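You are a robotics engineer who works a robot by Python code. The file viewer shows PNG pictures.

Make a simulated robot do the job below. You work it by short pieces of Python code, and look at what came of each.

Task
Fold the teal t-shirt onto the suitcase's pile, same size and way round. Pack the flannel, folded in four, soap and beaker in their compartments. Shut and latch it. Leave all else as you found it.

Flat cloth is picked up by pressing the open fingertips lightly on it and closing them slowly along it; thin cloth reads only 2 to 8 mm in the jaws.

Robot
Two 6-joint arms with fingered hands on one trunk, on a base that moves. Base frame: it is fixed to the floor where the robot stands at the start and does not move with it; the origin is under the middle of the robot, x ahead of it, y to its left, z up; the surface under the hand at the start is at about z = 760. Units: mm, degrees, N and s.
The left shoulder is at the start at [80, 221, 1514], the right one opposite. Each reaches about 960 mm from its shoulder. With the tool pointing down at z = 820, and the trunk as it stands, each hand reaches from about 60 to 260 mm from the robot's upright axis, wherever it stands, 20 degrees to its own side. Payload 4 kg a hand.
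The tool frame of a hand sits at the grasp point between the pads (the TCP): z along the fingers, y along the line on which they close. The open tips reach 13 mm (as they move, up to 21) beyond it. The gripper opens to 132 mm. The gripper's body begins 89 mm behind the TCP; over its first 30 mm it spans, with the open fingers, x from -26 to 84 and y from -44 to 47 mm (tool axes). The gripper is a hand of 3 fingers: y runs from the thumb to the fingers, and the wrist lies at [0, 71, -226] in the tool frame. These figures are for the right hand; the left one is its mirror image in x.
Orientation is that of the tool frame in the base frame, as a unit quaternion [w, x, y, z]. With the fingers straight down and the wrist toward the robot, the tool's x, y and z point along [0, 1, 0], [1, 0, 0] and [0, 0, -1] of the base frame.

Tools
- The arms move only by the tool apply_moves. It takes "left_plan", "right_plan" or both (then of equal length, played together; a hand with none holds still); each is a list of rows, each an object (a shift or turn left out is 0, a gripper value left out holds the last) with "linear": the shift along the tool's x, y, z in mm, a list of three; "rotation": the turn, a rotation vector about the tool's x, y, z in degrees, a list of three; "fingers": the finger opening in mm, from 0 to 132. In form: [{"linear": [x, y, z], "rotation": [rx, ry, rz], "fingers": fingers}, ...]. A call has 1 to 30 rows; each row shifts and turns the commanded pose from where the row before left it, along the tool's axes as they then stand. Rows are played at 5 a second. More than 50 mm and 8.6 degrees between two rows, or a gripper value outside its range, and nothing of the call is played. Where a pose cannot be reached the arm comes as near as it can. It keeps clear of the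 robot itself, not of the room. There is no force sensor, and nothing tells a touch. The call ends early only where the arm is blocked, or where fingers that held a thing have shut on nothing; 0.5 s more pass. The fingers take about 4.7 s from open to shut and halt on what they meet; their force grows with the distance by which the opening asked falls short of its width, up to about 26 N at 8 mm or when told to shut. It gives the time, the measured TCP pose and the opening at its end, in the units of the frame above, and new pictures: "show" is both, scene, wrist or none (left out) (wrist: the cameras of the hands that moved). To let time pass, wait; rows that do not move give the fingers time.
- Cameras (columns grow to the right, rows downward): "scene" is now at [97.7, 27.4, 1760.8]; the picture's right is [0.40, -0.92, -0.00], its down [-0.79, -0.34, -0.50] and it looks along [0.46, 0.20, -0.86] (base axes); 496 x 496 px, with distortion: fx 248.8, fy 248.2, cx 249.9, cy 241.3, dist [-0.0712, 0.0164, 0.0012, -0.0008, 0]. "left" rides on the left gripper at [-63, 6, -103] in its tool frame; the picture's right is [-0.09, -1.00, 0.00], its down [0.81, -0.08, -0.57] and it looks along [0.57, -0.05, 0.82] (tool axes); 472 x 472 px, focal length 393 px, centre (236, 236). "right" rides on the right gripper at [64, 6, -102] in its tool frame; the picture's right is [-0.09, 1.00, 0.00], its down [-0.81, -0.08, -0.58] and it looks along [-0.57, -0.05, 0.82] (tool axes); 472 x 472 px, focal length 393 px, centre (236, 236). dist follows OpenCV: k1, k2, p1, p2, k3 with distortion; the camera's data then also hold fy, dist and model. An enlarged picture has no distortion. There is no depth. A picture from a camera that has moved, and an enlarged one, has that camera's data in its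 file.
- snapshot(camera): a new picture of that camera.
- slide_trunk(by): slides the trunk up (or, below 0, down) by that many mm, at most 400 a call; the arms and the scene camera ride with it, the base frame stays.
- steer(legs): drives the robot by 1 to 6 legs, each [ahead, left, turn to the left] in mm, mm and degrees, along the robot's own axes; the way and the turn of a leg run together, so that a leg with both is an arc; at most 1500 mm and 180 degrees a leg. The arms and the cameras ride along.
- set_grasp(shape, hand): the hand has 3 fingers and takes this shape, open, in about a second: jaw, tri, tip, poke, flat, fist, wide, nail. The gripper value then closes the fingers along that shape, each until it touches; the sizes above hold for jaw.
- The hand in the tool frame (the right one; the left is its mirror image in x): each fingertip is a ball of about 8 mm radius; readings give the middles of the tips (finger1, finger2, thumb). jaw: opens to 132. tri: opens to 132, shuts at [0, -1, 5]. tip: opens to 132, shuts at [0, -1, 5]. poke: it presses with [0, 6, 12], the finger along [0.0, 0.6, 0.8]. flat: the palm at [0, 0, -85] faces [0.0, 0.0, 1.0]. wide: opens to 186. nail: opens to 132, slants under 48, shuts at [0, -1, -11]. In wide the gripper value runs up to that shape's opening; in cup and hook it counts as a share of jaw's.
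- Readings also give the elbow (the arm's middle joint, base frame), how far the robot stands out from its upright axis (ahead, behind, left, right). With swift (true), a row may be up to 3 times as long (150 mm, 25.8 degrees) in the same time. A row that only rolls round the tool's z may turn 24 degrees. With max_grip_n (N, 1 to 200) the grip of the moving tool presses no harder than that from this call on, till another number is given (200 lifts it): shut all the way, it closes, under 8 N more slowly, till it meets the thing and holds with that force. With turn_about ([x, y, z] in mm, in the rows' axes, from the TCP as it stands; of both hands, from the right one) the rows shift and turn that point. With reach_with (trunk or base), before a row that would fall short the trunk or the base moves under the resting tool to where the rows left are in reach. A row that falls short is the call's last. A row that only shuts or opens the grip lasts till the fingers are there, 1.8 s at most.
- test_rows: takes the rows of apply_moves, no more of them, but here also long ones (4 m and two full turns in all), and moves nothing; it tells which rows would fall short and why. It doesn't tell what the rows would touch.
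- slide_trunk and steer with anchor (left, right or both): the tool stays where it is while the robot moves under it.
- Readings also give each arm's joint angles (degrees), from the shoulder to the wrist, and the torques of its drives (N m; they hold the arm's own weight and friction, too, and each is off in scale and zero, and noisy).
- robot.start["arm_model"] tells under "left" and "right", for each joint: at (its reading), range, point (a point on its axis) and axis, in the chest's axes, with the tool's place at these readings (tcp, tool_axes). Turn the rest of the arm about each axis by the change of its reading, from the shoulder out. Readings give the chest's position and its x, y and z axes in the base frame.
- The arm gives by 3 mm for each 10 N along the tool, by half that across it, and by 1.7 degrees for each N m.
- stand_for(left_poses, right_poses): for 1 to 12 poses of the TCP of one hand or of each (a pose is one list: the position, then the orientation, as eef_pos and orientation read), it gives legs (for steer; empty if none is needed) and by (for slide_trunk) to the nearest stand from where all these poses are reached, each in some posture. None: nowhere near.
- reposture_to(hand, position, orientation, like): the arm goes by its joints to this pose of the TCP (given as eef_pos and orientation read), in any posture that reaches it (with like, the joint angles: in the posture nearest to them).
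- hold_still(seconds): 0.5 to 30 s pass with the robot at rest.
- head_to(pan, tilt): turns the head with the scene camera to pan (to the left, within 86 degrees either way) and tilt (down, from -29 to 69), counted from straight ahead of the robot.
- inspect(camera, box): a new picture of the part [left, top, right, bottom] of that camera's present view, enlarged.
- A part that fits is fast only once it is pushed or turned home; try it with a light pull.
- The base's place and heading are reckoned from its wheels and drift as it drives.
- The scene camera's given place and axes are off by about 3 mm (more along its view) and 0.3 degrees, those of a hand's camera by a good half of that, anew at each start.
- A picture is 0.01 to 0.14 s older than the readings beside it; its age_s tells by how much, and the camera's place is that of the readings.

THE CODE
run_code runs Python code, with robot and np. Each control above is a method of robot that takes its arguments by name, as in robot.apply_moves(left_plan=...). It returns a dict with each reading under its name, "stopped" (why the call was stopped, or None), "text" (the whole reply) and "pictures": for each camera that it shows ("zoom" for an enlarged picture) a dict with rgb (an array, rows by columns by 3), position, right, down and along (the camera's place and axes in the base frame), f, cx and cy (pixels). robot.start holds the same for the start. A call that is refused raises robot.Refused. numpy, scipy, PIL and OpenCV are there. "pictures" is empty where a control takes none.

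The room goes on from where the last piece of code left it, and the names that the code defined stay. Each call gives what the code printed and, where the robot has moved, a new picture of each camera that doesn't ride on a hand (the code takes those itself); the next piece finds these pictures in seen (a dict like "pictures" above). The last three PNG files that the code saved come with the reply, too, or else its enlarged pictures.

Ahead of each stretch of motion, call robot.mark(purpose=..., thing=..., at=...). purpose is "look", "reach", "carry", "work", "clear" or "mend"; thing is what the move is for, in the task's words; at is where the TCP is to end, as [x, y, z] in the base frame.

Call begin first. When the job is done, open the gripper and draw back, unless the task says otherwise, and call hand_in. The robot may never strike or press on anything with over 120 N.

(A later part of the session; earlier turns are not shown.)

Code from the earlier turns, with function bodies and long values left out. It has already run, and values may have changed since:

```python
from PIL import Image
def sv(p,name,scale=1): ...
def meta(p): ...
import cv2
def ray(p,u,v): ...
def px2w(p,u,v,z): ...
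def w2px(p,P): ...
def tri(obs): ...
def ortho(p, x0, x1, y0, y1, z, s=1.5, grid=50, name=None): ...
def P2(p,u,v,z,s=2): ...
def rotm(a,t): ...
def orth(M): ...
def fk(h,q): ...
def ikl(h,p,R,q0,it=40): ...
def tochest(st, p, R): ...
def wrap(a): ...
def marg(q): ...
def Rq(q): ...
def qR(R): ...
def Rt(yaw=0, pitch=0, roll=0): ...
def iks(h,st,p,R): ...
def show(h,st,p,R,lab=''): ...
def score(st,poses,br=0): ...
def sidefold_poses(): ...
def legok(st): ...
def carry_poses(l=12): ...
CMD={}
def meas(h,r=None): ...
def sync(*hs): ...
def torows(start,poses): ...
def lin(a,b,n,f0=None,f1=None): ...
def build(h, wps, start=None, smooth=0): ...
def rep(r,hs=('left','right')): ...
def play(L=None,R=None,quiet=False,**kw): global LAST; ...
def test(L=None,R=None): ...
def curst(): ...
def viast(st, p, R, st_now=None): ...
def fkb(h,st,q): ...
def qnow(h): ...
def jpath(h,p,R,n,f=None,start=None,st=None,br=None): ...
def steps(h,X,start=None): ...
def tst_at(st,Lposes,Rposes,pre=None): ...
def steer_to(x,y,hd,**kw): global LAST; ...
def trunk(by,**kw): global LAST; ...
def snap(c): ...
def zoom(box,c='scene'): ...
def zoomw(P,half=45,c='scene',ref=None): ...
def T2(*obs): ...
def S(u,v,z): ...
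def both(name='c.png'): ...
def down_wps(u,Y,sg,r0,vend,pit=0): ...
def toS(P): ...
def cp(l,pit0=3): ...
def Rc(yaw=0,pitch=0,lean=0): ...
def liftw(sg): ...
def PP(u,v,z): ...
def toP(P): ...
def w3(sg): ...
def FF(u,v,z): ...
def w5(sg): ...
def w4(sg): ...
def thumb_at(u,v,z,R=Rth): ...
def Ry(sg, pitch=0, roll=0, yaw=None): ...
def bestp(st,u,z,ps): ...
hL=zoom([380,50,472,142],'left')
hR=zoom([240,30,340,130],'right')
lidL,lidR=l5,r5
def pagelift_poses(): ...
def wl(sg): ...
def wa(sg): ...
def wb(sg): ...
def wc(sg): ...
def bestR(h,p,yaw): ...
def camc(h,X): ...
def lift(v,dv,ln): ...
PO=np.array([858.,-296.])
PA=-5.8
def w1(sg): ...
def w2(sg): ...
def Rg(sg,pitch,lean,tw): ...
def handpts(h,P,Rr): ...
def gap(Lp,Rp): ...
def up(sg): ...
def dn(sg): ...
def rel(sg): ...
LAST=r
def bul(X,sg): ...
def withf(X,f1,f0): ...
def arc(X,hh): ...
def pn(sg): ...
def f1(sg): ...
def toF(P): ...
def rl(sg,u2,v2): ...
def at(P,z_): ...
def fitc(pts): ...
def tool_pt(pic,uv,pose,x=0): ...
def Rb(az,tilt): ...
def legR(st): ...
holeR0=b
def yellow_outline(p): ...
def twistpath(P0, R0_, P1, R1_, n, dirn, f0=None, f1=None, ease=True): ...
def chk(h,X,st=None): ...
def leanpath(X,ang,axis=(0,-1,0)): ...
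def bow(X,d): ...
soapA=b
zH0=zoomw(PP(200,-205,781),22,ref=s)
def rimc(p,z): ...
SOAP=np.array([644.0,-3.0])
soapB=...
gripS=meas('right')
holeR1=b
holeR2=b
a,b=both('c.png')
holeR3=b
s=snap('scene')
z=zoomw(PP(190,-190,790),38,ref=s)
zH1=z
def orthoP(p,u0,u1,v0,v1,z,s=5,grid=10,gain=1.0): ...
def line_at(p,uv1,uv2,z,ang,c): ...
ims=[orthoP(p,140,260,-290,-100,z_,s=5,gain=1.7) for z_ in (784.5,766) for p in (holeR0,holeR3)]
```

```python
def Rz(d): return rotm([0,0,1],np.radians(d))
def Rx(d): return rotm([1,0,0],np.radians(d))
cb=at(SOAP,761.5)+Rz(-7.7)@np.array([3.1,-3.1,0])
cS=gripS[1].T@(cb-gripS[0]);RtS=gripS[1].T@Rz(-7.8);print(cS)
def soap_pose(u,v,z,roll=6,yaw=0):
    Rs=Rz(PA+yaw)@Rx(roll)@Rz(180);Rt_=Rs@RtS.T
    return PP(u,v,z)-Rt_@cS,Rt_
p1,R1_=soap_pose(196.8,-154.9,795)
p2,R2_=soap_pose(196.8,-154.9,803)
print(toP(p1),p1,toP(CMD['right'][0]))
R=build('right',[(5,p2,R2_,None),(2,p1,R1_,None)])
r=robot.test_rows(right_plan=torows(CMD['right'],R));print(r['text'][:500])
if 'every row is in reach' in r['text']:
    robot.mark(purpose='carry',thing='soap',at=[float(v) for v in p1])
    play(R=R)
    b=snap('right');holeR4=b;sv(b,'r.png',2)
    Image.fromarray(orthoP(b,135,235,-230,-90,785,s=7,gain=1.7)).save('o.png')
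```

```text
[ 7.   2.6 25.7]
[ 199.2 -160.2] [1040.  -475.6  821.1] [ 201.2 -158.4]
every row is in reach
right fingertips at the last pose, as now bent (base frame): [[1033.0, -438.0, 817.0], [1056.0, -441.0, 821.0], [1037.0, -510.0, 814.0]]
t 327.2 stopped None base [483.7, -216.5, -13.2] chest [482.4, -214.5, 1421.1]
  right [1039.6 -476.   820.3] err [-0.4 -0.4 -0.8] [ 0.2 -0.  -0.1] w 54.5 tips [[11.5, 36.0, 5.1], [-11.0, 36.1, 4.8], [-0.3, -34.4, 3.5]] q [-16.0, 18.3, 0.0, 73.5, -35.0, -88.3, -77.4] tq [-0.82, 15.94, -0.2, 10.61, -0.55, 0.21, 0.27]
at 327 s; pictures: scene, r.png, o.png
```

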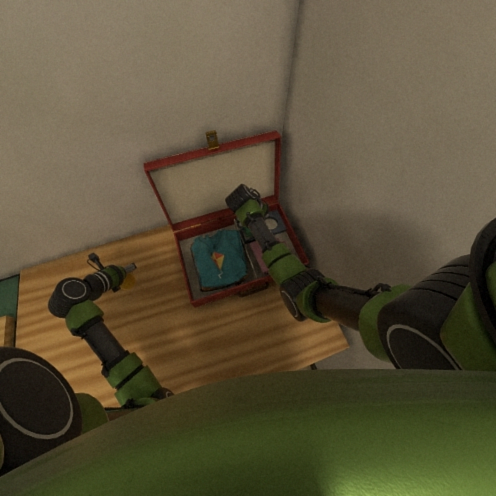

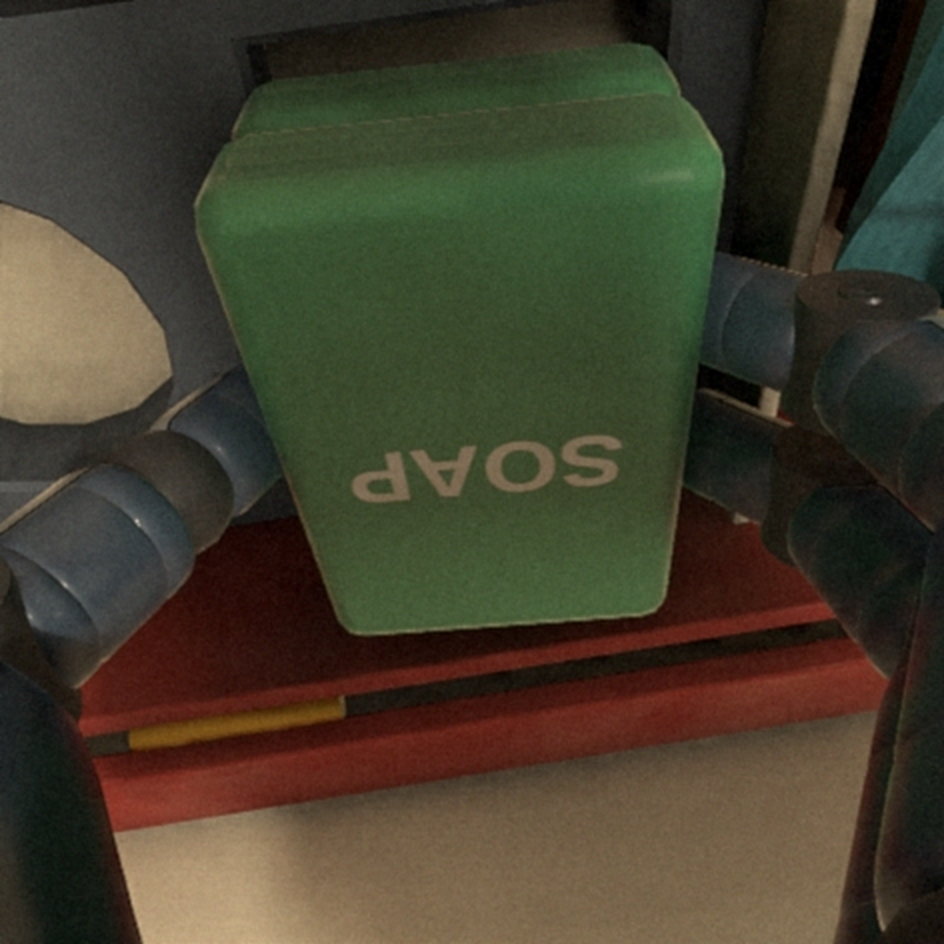

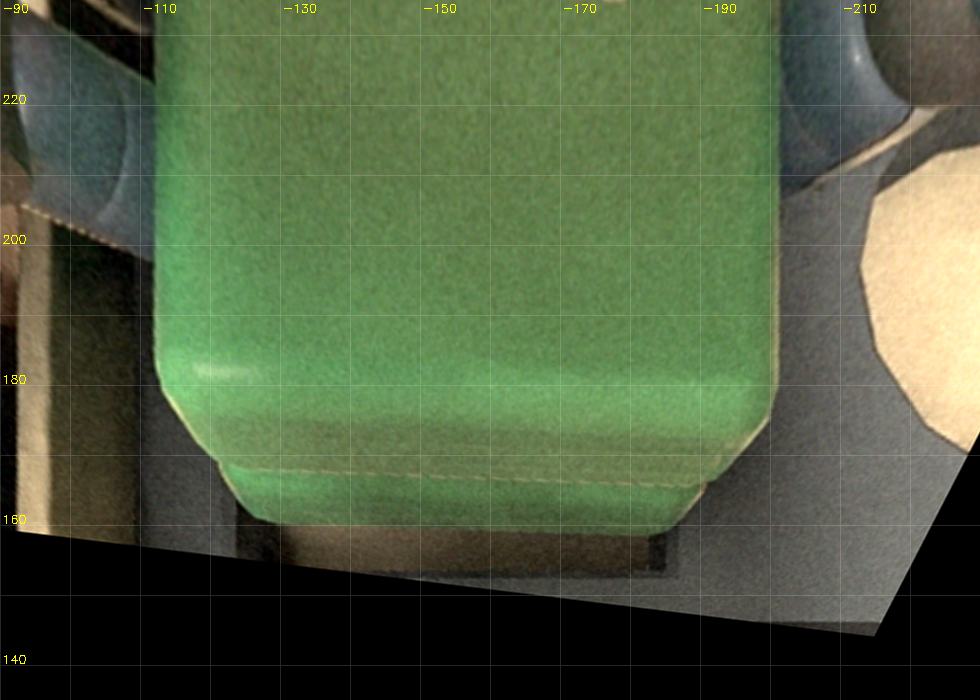

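```python
for nm,p in (('R4',holeR4),):
    print('cam',toP(p['position']),p['position'])
    for z_ in (785,790,795,798): print(z_,[toP(P2(p,*uv,z_)) for uv in ((290,79),(620,44))])
print('camB',soapB['position'],[np.round(P2(soapB,*uv,761.5),1) for uv in ((290,79),(620,44))])
pm,Rm=meas('right')
for uv in ((290,79),(620,44)):
    X=gripS[1].T@(P2(soapB,*uv,761.5)-gripS[0]);W=pm+Rm@X;print(np.round(X,1),toP(W),W[2])
print(gripS[1].T@(np.array(soapB['position'])-gripS[0]),Rm.T@(np.array(holeR4['position'])-pm))
print(gripS[1].T@np.array(soapB['along']),Rm.T@np.array(holeR4['along']))
z=zoom([100,0,380,280],'right');sv(z,'z.png',2)
```

```text
cam [ 119.9 -164.8] [ 960.6 -472.1  909.2]
785 [array([ 158.6, -180.1]), array([ 160.2, -131.1])]
790 [array([ 157.1, -179.5]), array([ 158.6, -132.5])]
795 [array([ 155.5, -178.9]), array([ 157. , -133.8])]
798 [array([ 154.6, -178.5]), array([ 156. , -134.6])]
camB [724.8 -21.  876.9] [array([692.3,  10.4, 761.5]), array([686.3, -34.4, 761.5])]
[ 49.3 -20.3  18.1] [ 153.5 -178.1] 791.7397979328506
[49.4 25.  18. ] [ 153.4 -133.1] 796.6064261960147
[  64.9    6.3 -101.9] [  62.1    5.3 -101.4]
[-0.6 -0.1  0.8] [-0.6 -0.1  0.8]
at 327 s; pictures: z.png
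```

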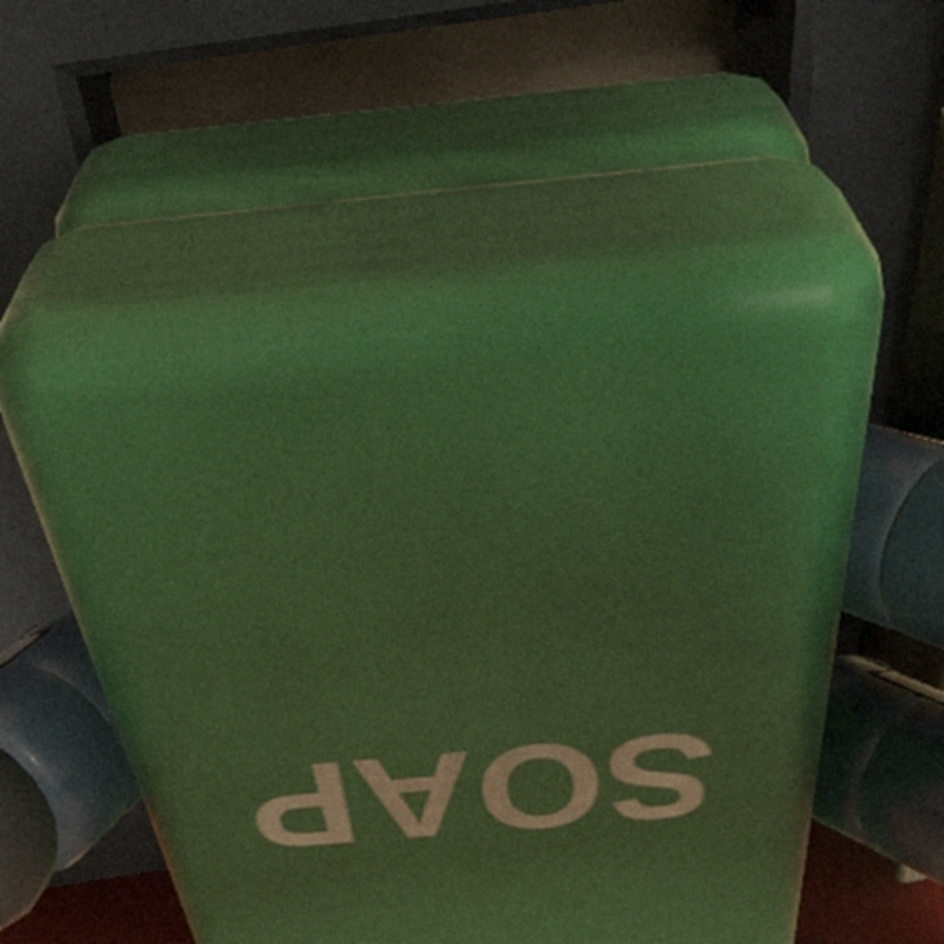

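```python
p1,R1_=CMD['right']
d=Rz(PA)@np.array([-1.1,1.8,0])
R=build('right',[(2,p1+d+[0,0,-4],None,None),(5,p1+d+[0,0,-18],None,None)])
robot.mark(purpose='carry',thing='soap',at=[float(v) for v in R[-1][0]])
play(R=R)
b=snap('right');holeR5=b;sv(b,'r.png',2)
Image.fromarray(orthoP(b,135,235,-230,-90,784,s=7,gain=1.7)).save('o.png')
```

```text
t 328.9 stopped None base [483.7, -216.5, -13.2] chest [481.2, -214.5, 1421.3]
  right [1038.5 -474.1  806.1] err [-0.6 -0.5  3. ] [ 0.4 -0.2  0. ] w 54.5 tips [[11.5, 36.0, 5.1], [-11.0, 36.1, 4.8], [-0.3, -34.4, 3.5]] q [-16.1, 18.4, 0.0, 70.8, -34.8, -86.2, -75.9] tq [-1.11, 12.86, -0.11, 7.42, 0.31, 0.23, 0.17]
at 329 s; pictures: scene, r.png, o.png
```

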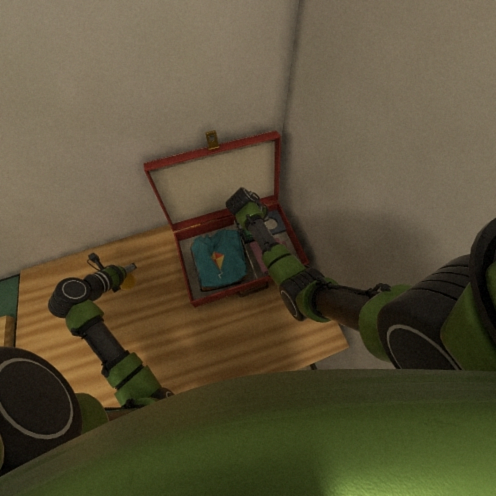

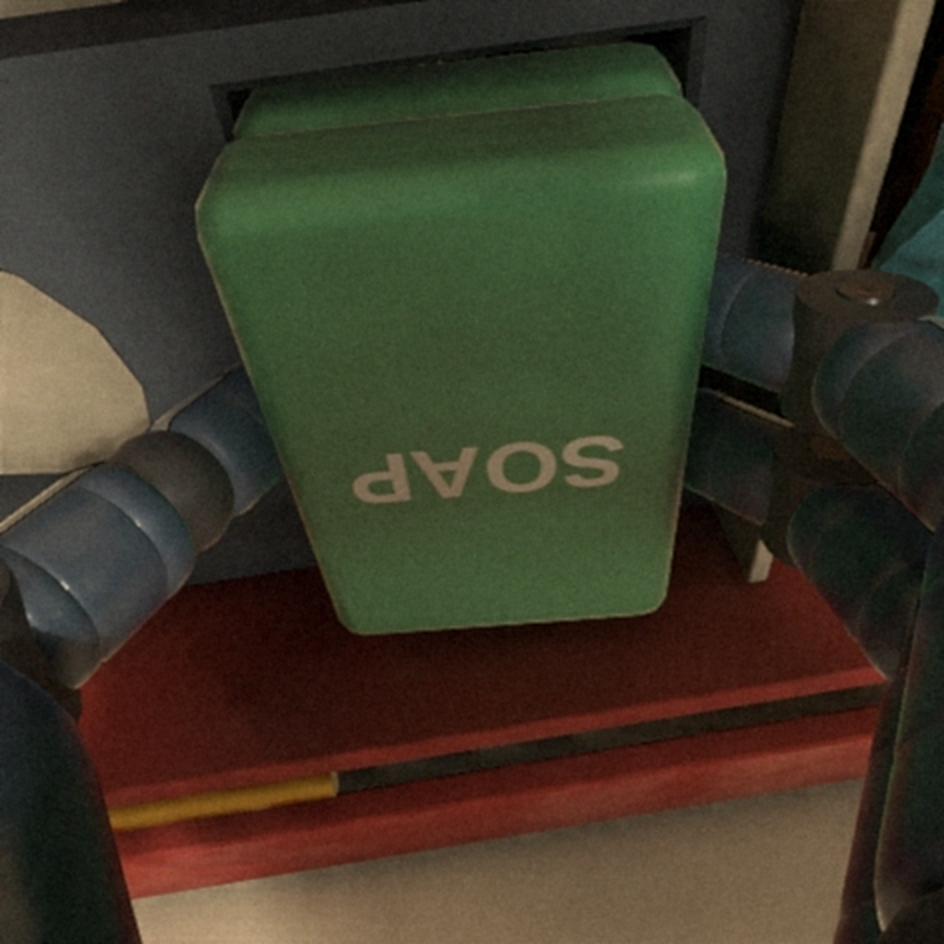

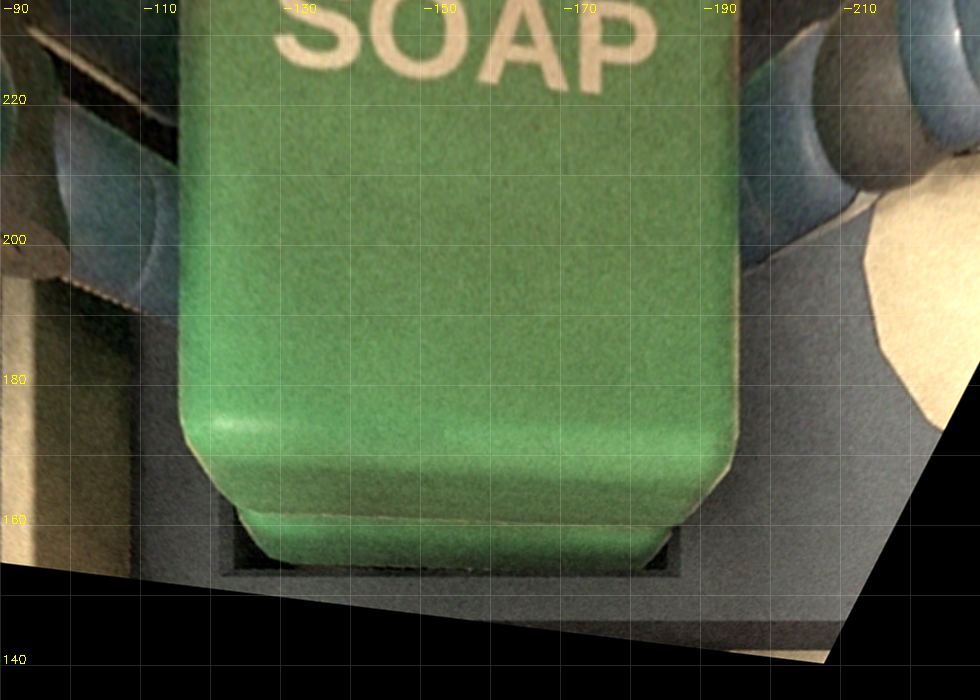

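```python
def jac(h,st=None):
    st=st or curst();q=qnow(h);_,_,pts,ax=fk(h,q);Rb_=Rz(st[2]);c=np.array([st[0],st[1],st[3]])+Rb_@np.array([8,3,0])
    return [c+Rb_@p for p in pts],[Rb_@a_ for a_ in ax]
pts,ax=jac('right');print(np.round(pts),np.round(ax,2))
dt=np.array([-1.11,12.86,7.42,0.31,0.23,0.17])-np.array([-0.82,15.94,10.61,-0.55,0.21,0.27])
wt=np.array([.4,.5,.4,.15,.1,.1])
for nm,P in dict(thumb=PP(199,-193,790),fingers=PP(200,-110,808),near=PP(154,-165,782),back=PP(242,-165,782),backR=PP(242,-183,782),nearR=PP(154,-183,782),right=PP(198,-184,782),left=PP(198,-124,783)).items():
    A=np.array([-np.cross(a_,(P-p_)/1000) for p_,a_ in zip(pts,ax)])
    F=np.linalg.lstsq(A/wt[:,None],dt/wt,rcond=None)[0];print(nm,np.round(Rz(-PA)@F,1),np.round((A@F-dt)/wt,1))
z=zoom([90,0,370,280],'right');sv(z,'z.png',2)
print([toP(CMD['right'][0]+CMD['right'][1]@np.array(t)) for t in LAST['right_fingertips']],[(meas('right')[0]+CMD['right'][1]@np.array(t))[2] for t in LAST['right_fingertips']])
```

```text
[[ 514. -448. 1521.]
 [ 514. -448. 1418.]
 [ 670. -440. 1074.]
 [ 779. -435. 1035.]
 [1011. -423. 1033.]
 [1017. -463.  975.]] [[ 0.  -0.  -1. ]
 [ 0.1 -1.   0. ]
 [ 0.1 -1.   0. ]
 [ 1.   0.1 -0. ]
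 [ 0.1 -0.8  0.6]
 [ 0.1 -0.6 -0.8]]
thumb [-0.5 -0.7  7.9] [-0.2 -1.3  1.3 -0.2  0.   0.8]
fingers [-0.7 -2.5  8.1] [-2.4 -1.1  1.1 -2.   0.   0.4]
near [ 0.8 -1.3  7.3] [-0.8 -1.6  1.7 -0.9 -0.5  1.8]
back [-2.  -1.   8.7] [-0.7 -0.9  0.6 -0.8  0.4 -0.4]
backR [-1.9 -0.7  8.5] [-0.2 -0.9  0.8 -0.4  0.4 -0.5]
nearR [ 0.7 -0.9  7.3] [-0.4 -1.5  1.7 -0.7 -0.5  2. ]
right [-0.5 -0.9  7.9] [-0.4 -1.3  1.2 -0.3  0.   0.8]
left [-0.5 -2.1  8. ] [-1.9 -1.2  1.1 -1.5 -0.   0.5]
[array([ 187.7, -121.9]), array([ 209.8, -122.2]), array([ 199.1, -192.3])] [np.float64(802.7800092630514), np.float64(807.0224178300405), np.float64(799.2021163731239)]
at 329 s; pictures: z.png
```

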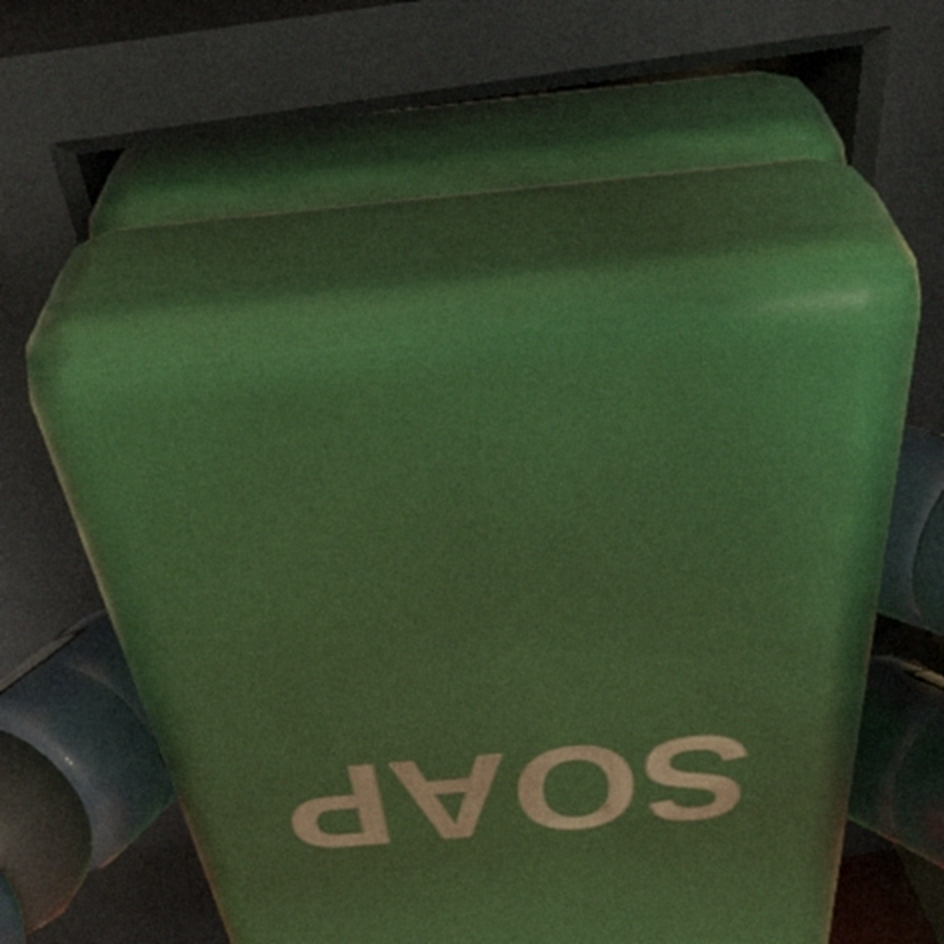

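```python
p1,R1_=CMD['right']
d=Rz(PA)@np.array([0,-1.6,0])
R=build('right',[(2,p1+d,None,None)])
play(R=R)
b=snap('right');holeR6=b
z=zoom([90,0,370,280],'right');sv(z,'z.png',2)
Image.fromarray(orthoP(b,135,235,-230,-90,784,s=7,gain=1.7)).save('o.png')
```

```text
t 329.6 stopped None base [483.7, -216.5, -13.2] chest [481.1, -213.8, 1421.2]
  right [1038.6 -474.7  805.8] err [-0.3  0.5  2.7] [ 0.5 -0.1  0.1] w 54.5 tips [[11.5, 36.0, 5.1], [-11.0, 36.1, 4.8], [0.1, -34.0, 2.9]] q [-15.9, 18.5, 0.0, 70.7, -34.7, -86.2, -76.1] tq [2.05, 13.47, -0.09, 7.48, -0.95, 0.32, 0.33]
at 330 s; pictures: scene, z.png, o.png
```

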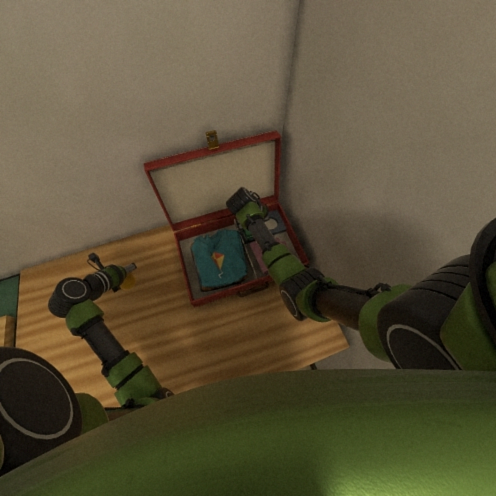

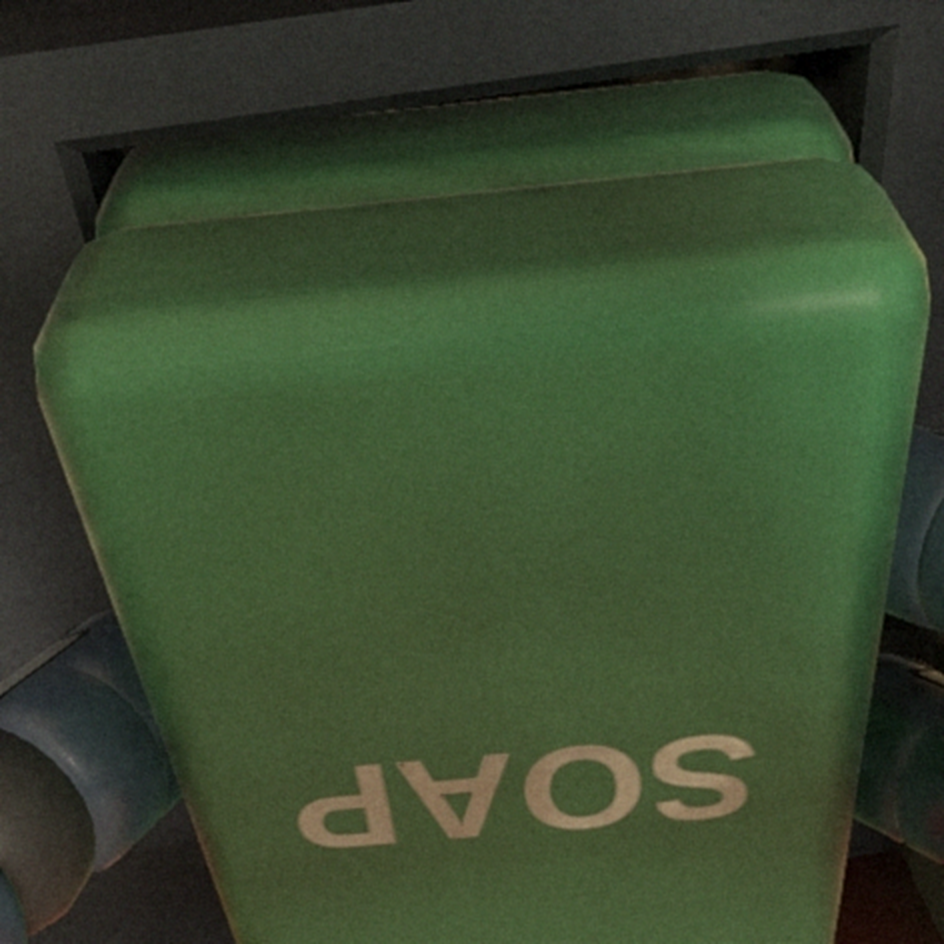

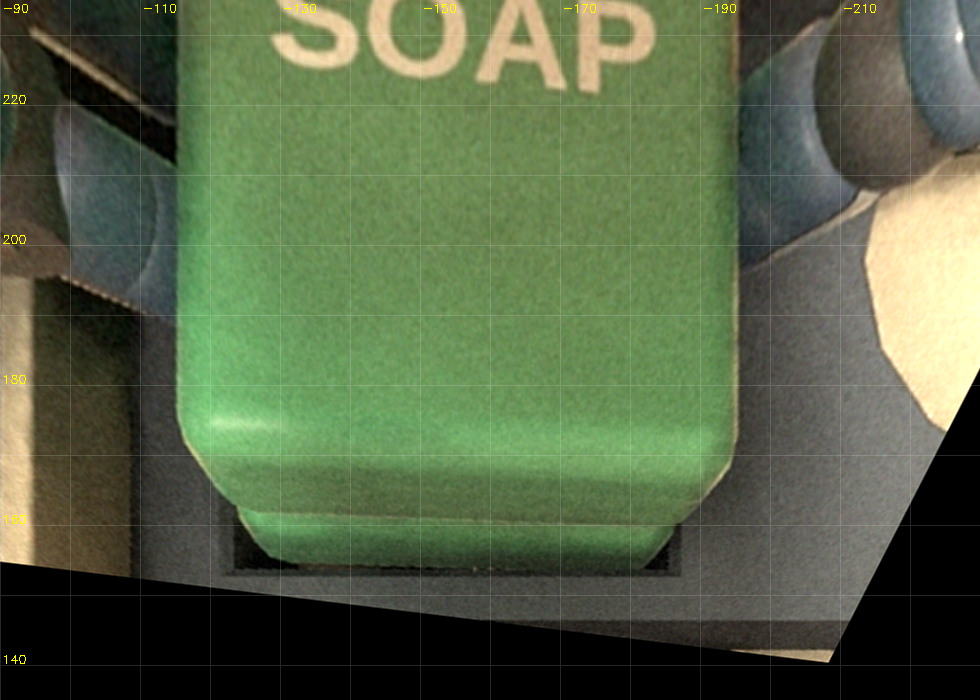

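```python
p1,R1_=CMD['right']
def dP(du,dv,dz): return Rz(PA)@np.array([du,dv,0.])+np.array([0,0,dz])
R=[(p1+dP(0,-0.3,2),R1_,58),(p1+dP(0,-2.2,3),R1_,62),(p1+dP(0,-4.2,3.5),R1_,66),(p1+dP(0,-4.2,3.5),R1_,66)]
robot.mark(purpose='clear',thing='soap',at=[float(v) for v in R[-1][0]])
play(R=R)
b=snap('right');holeR7=b;sv(b,'r.png',2)
Image.fromarray(orthoP(b,135,255,-230,-90,784,s=7,gain=1.7)).save('o.png')
```

```text
t 331.0 stopped None base [483.8, -216.5, -13.2] chest [482.3, -214.0, 1421.1]
  right [1038.5 -479.3  806.9] err [-0.   0.1  0.3] [ 0.  -0.2  0. ] w 67.1 tips [[11.7, 41.9, 4.5], [-12.7, 42.6, 5.4], [0.6, -42.6, 3.6]] q [-15.6, 18.3, 0.0, 71.2, -35.2, -86.2, -76.4] tq [0.92, 12.94, -0.05, 9.2, -0.51, -0.13, 0.08]
at 331 s; pictures: scene, r.png, o.png
```

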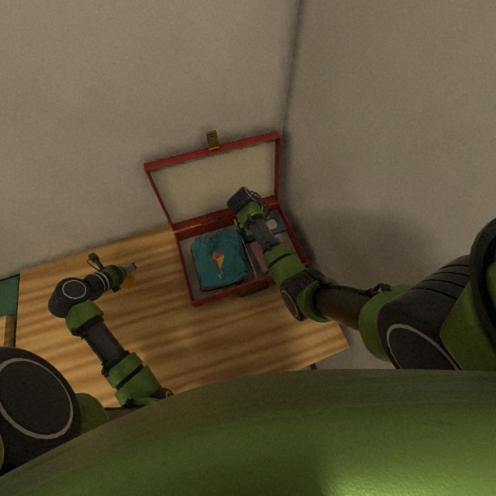

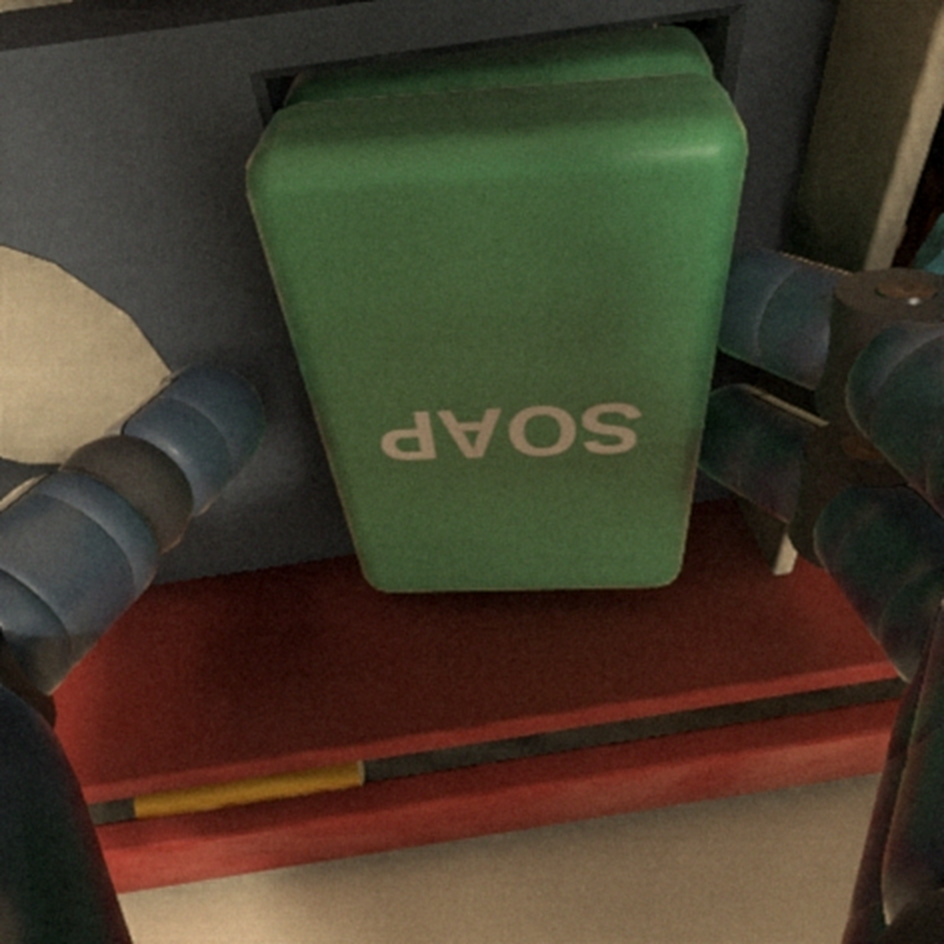

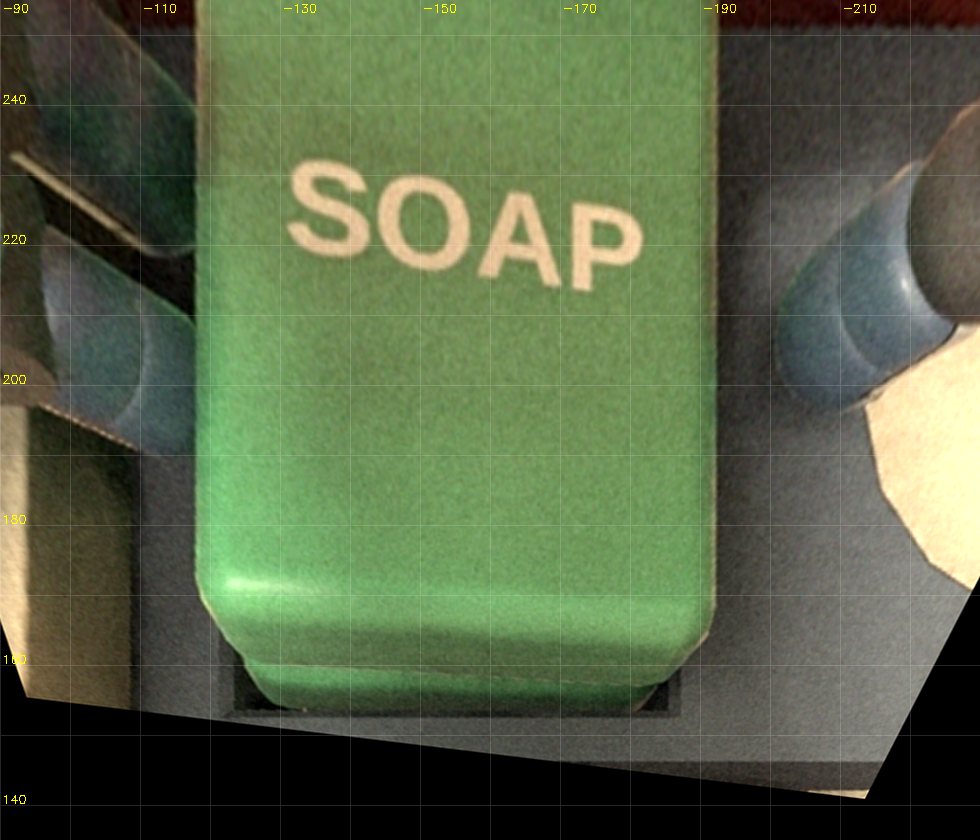

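```python
p1,R1_=CMD['right']
R=build('right',[(2,p1+dP(0,0,10),None,None),(3,p1+dP(-4,0,50),None,None)])
robot.mark(purpose='clear',thing='soap',at=[float(v) for v in R[-1][0]])
play(R=R)
b=snap('right');holeR8=b;sv(b,'r.png',2)
Image.fromarray(orthoP(b,135,265,-230,-90,801,s=7,gain=1.7)).save('o.png')
```

```text
t 332.5 stopped None base [483.7, -216.5, -13.2] chest [482.1, -214.4, 1421.1]
  right [1033.7 -479.5  855.6] err [-0.8 -0.5 -1. ] [ 0.2 -0.  -0.1] w 65.7 tips [[11.6, 40.9, 4.8], [-11.8, 41.3, 4.8], [-0.4, -41.8, 4.5]] q [-15.6, 17.1, 0.0, 81.0, -35.0, -93.3, -81.4] tq [-0.39, 14.91, 0.07, 10.92, -0.4, 0.08, 0.1]
at 333 s; pictures: scene, r.png, o.png
```

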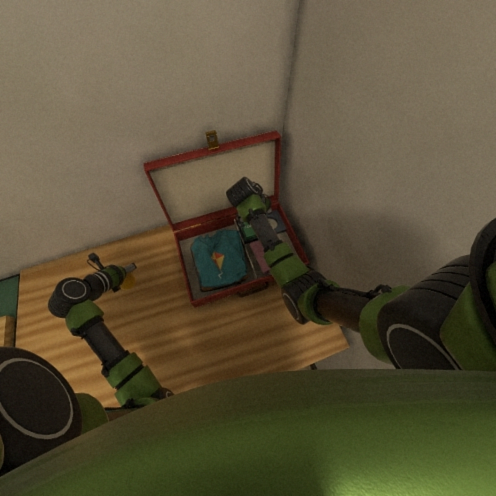

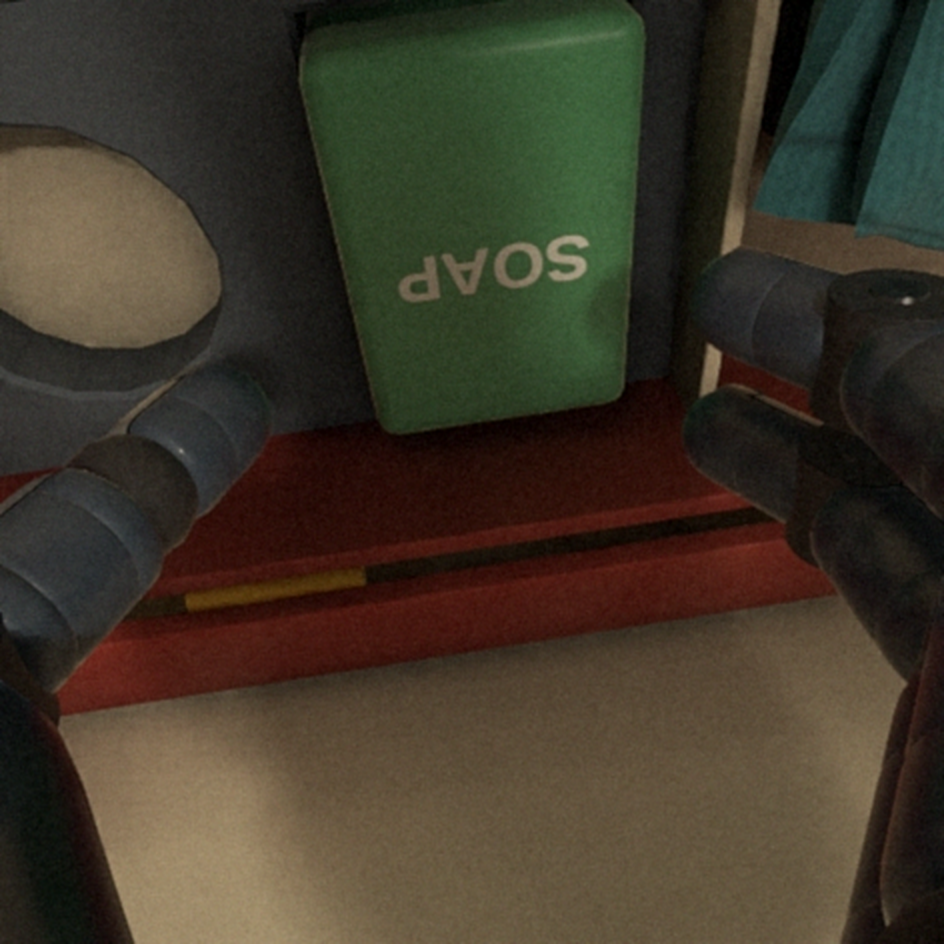

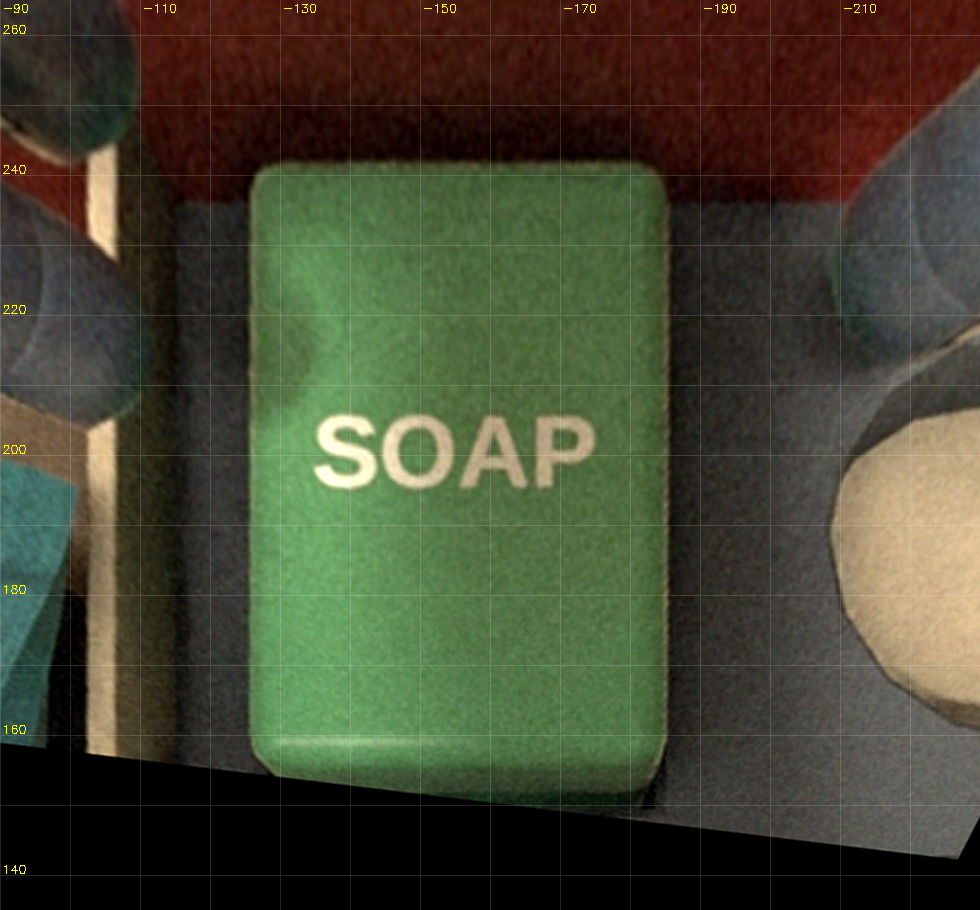

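```python
s=snap('scene')
h3=zoomw(np.array([1205,-425,1125.]),22,ref=s)
c3=zoomw(PP(-30,-92,805),22,ref=s)
def up(p,k=1.3,sz=700):
    return np.array(Image.fromarray(np.clip(p['rgb'].astype(float)*k,0,255).astype(np.uint8)).resize((sz,sz),Image.LANCZOS))
Image.fromarray(np.hstack([up(hL),up(hR),up(h3)])).save('h.png')
Image.fromarray(np.hstack([up(c3,1.6,900),up(lidL,1.3,900)])).save('h2.png')
for p in (hL,hR,h3,c3,lidL,lidR): print(p['position'],p['rgb'].shape,p['f'])
```

```text
[ 967.8 -233.3 1387.9] (472, 472, 3) 2017.4
[ 960.7 -360.6 1387.8] (472, 472, 3) 1856.0
[ 569.8 -248.9 1665.3] (496, 496, 3) 2671.9
[ 569.8 -248.9 1665.3] (496, 496, 3) 2778.8
[ 967.8 -233.3 1388. ] (472, 472, 3) 393.2
[ 960.6 -360.6 1387.9] (472, 472, 3) 393.2
at 333 s; pictures: h2.png
```

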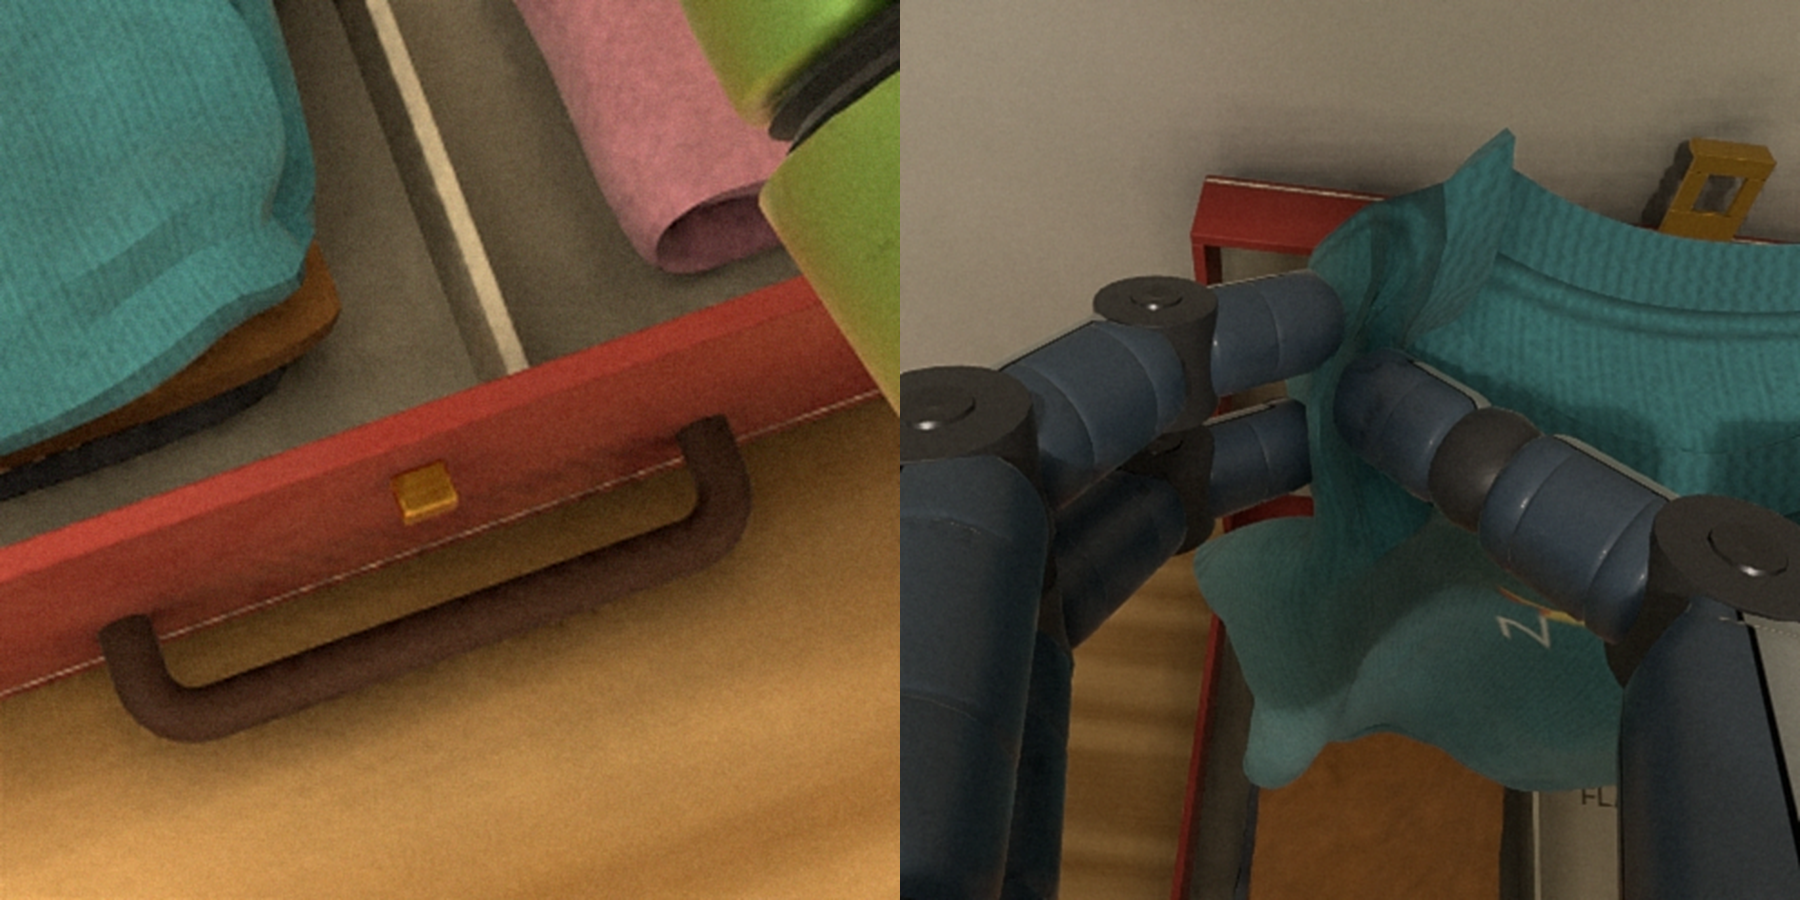

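```python
Image.fromarray(np.hstack([up(hL,1.3,620),up(hR,1.3,620),up(h3,1.3,620)])).save('hh.png')
l3=zoomw(np.array([1160,-400,960.]),85,ref=s);sv(l3,'l3.png',2)
```

```text
at 333 s; pictures: hh.png, l3.png
```

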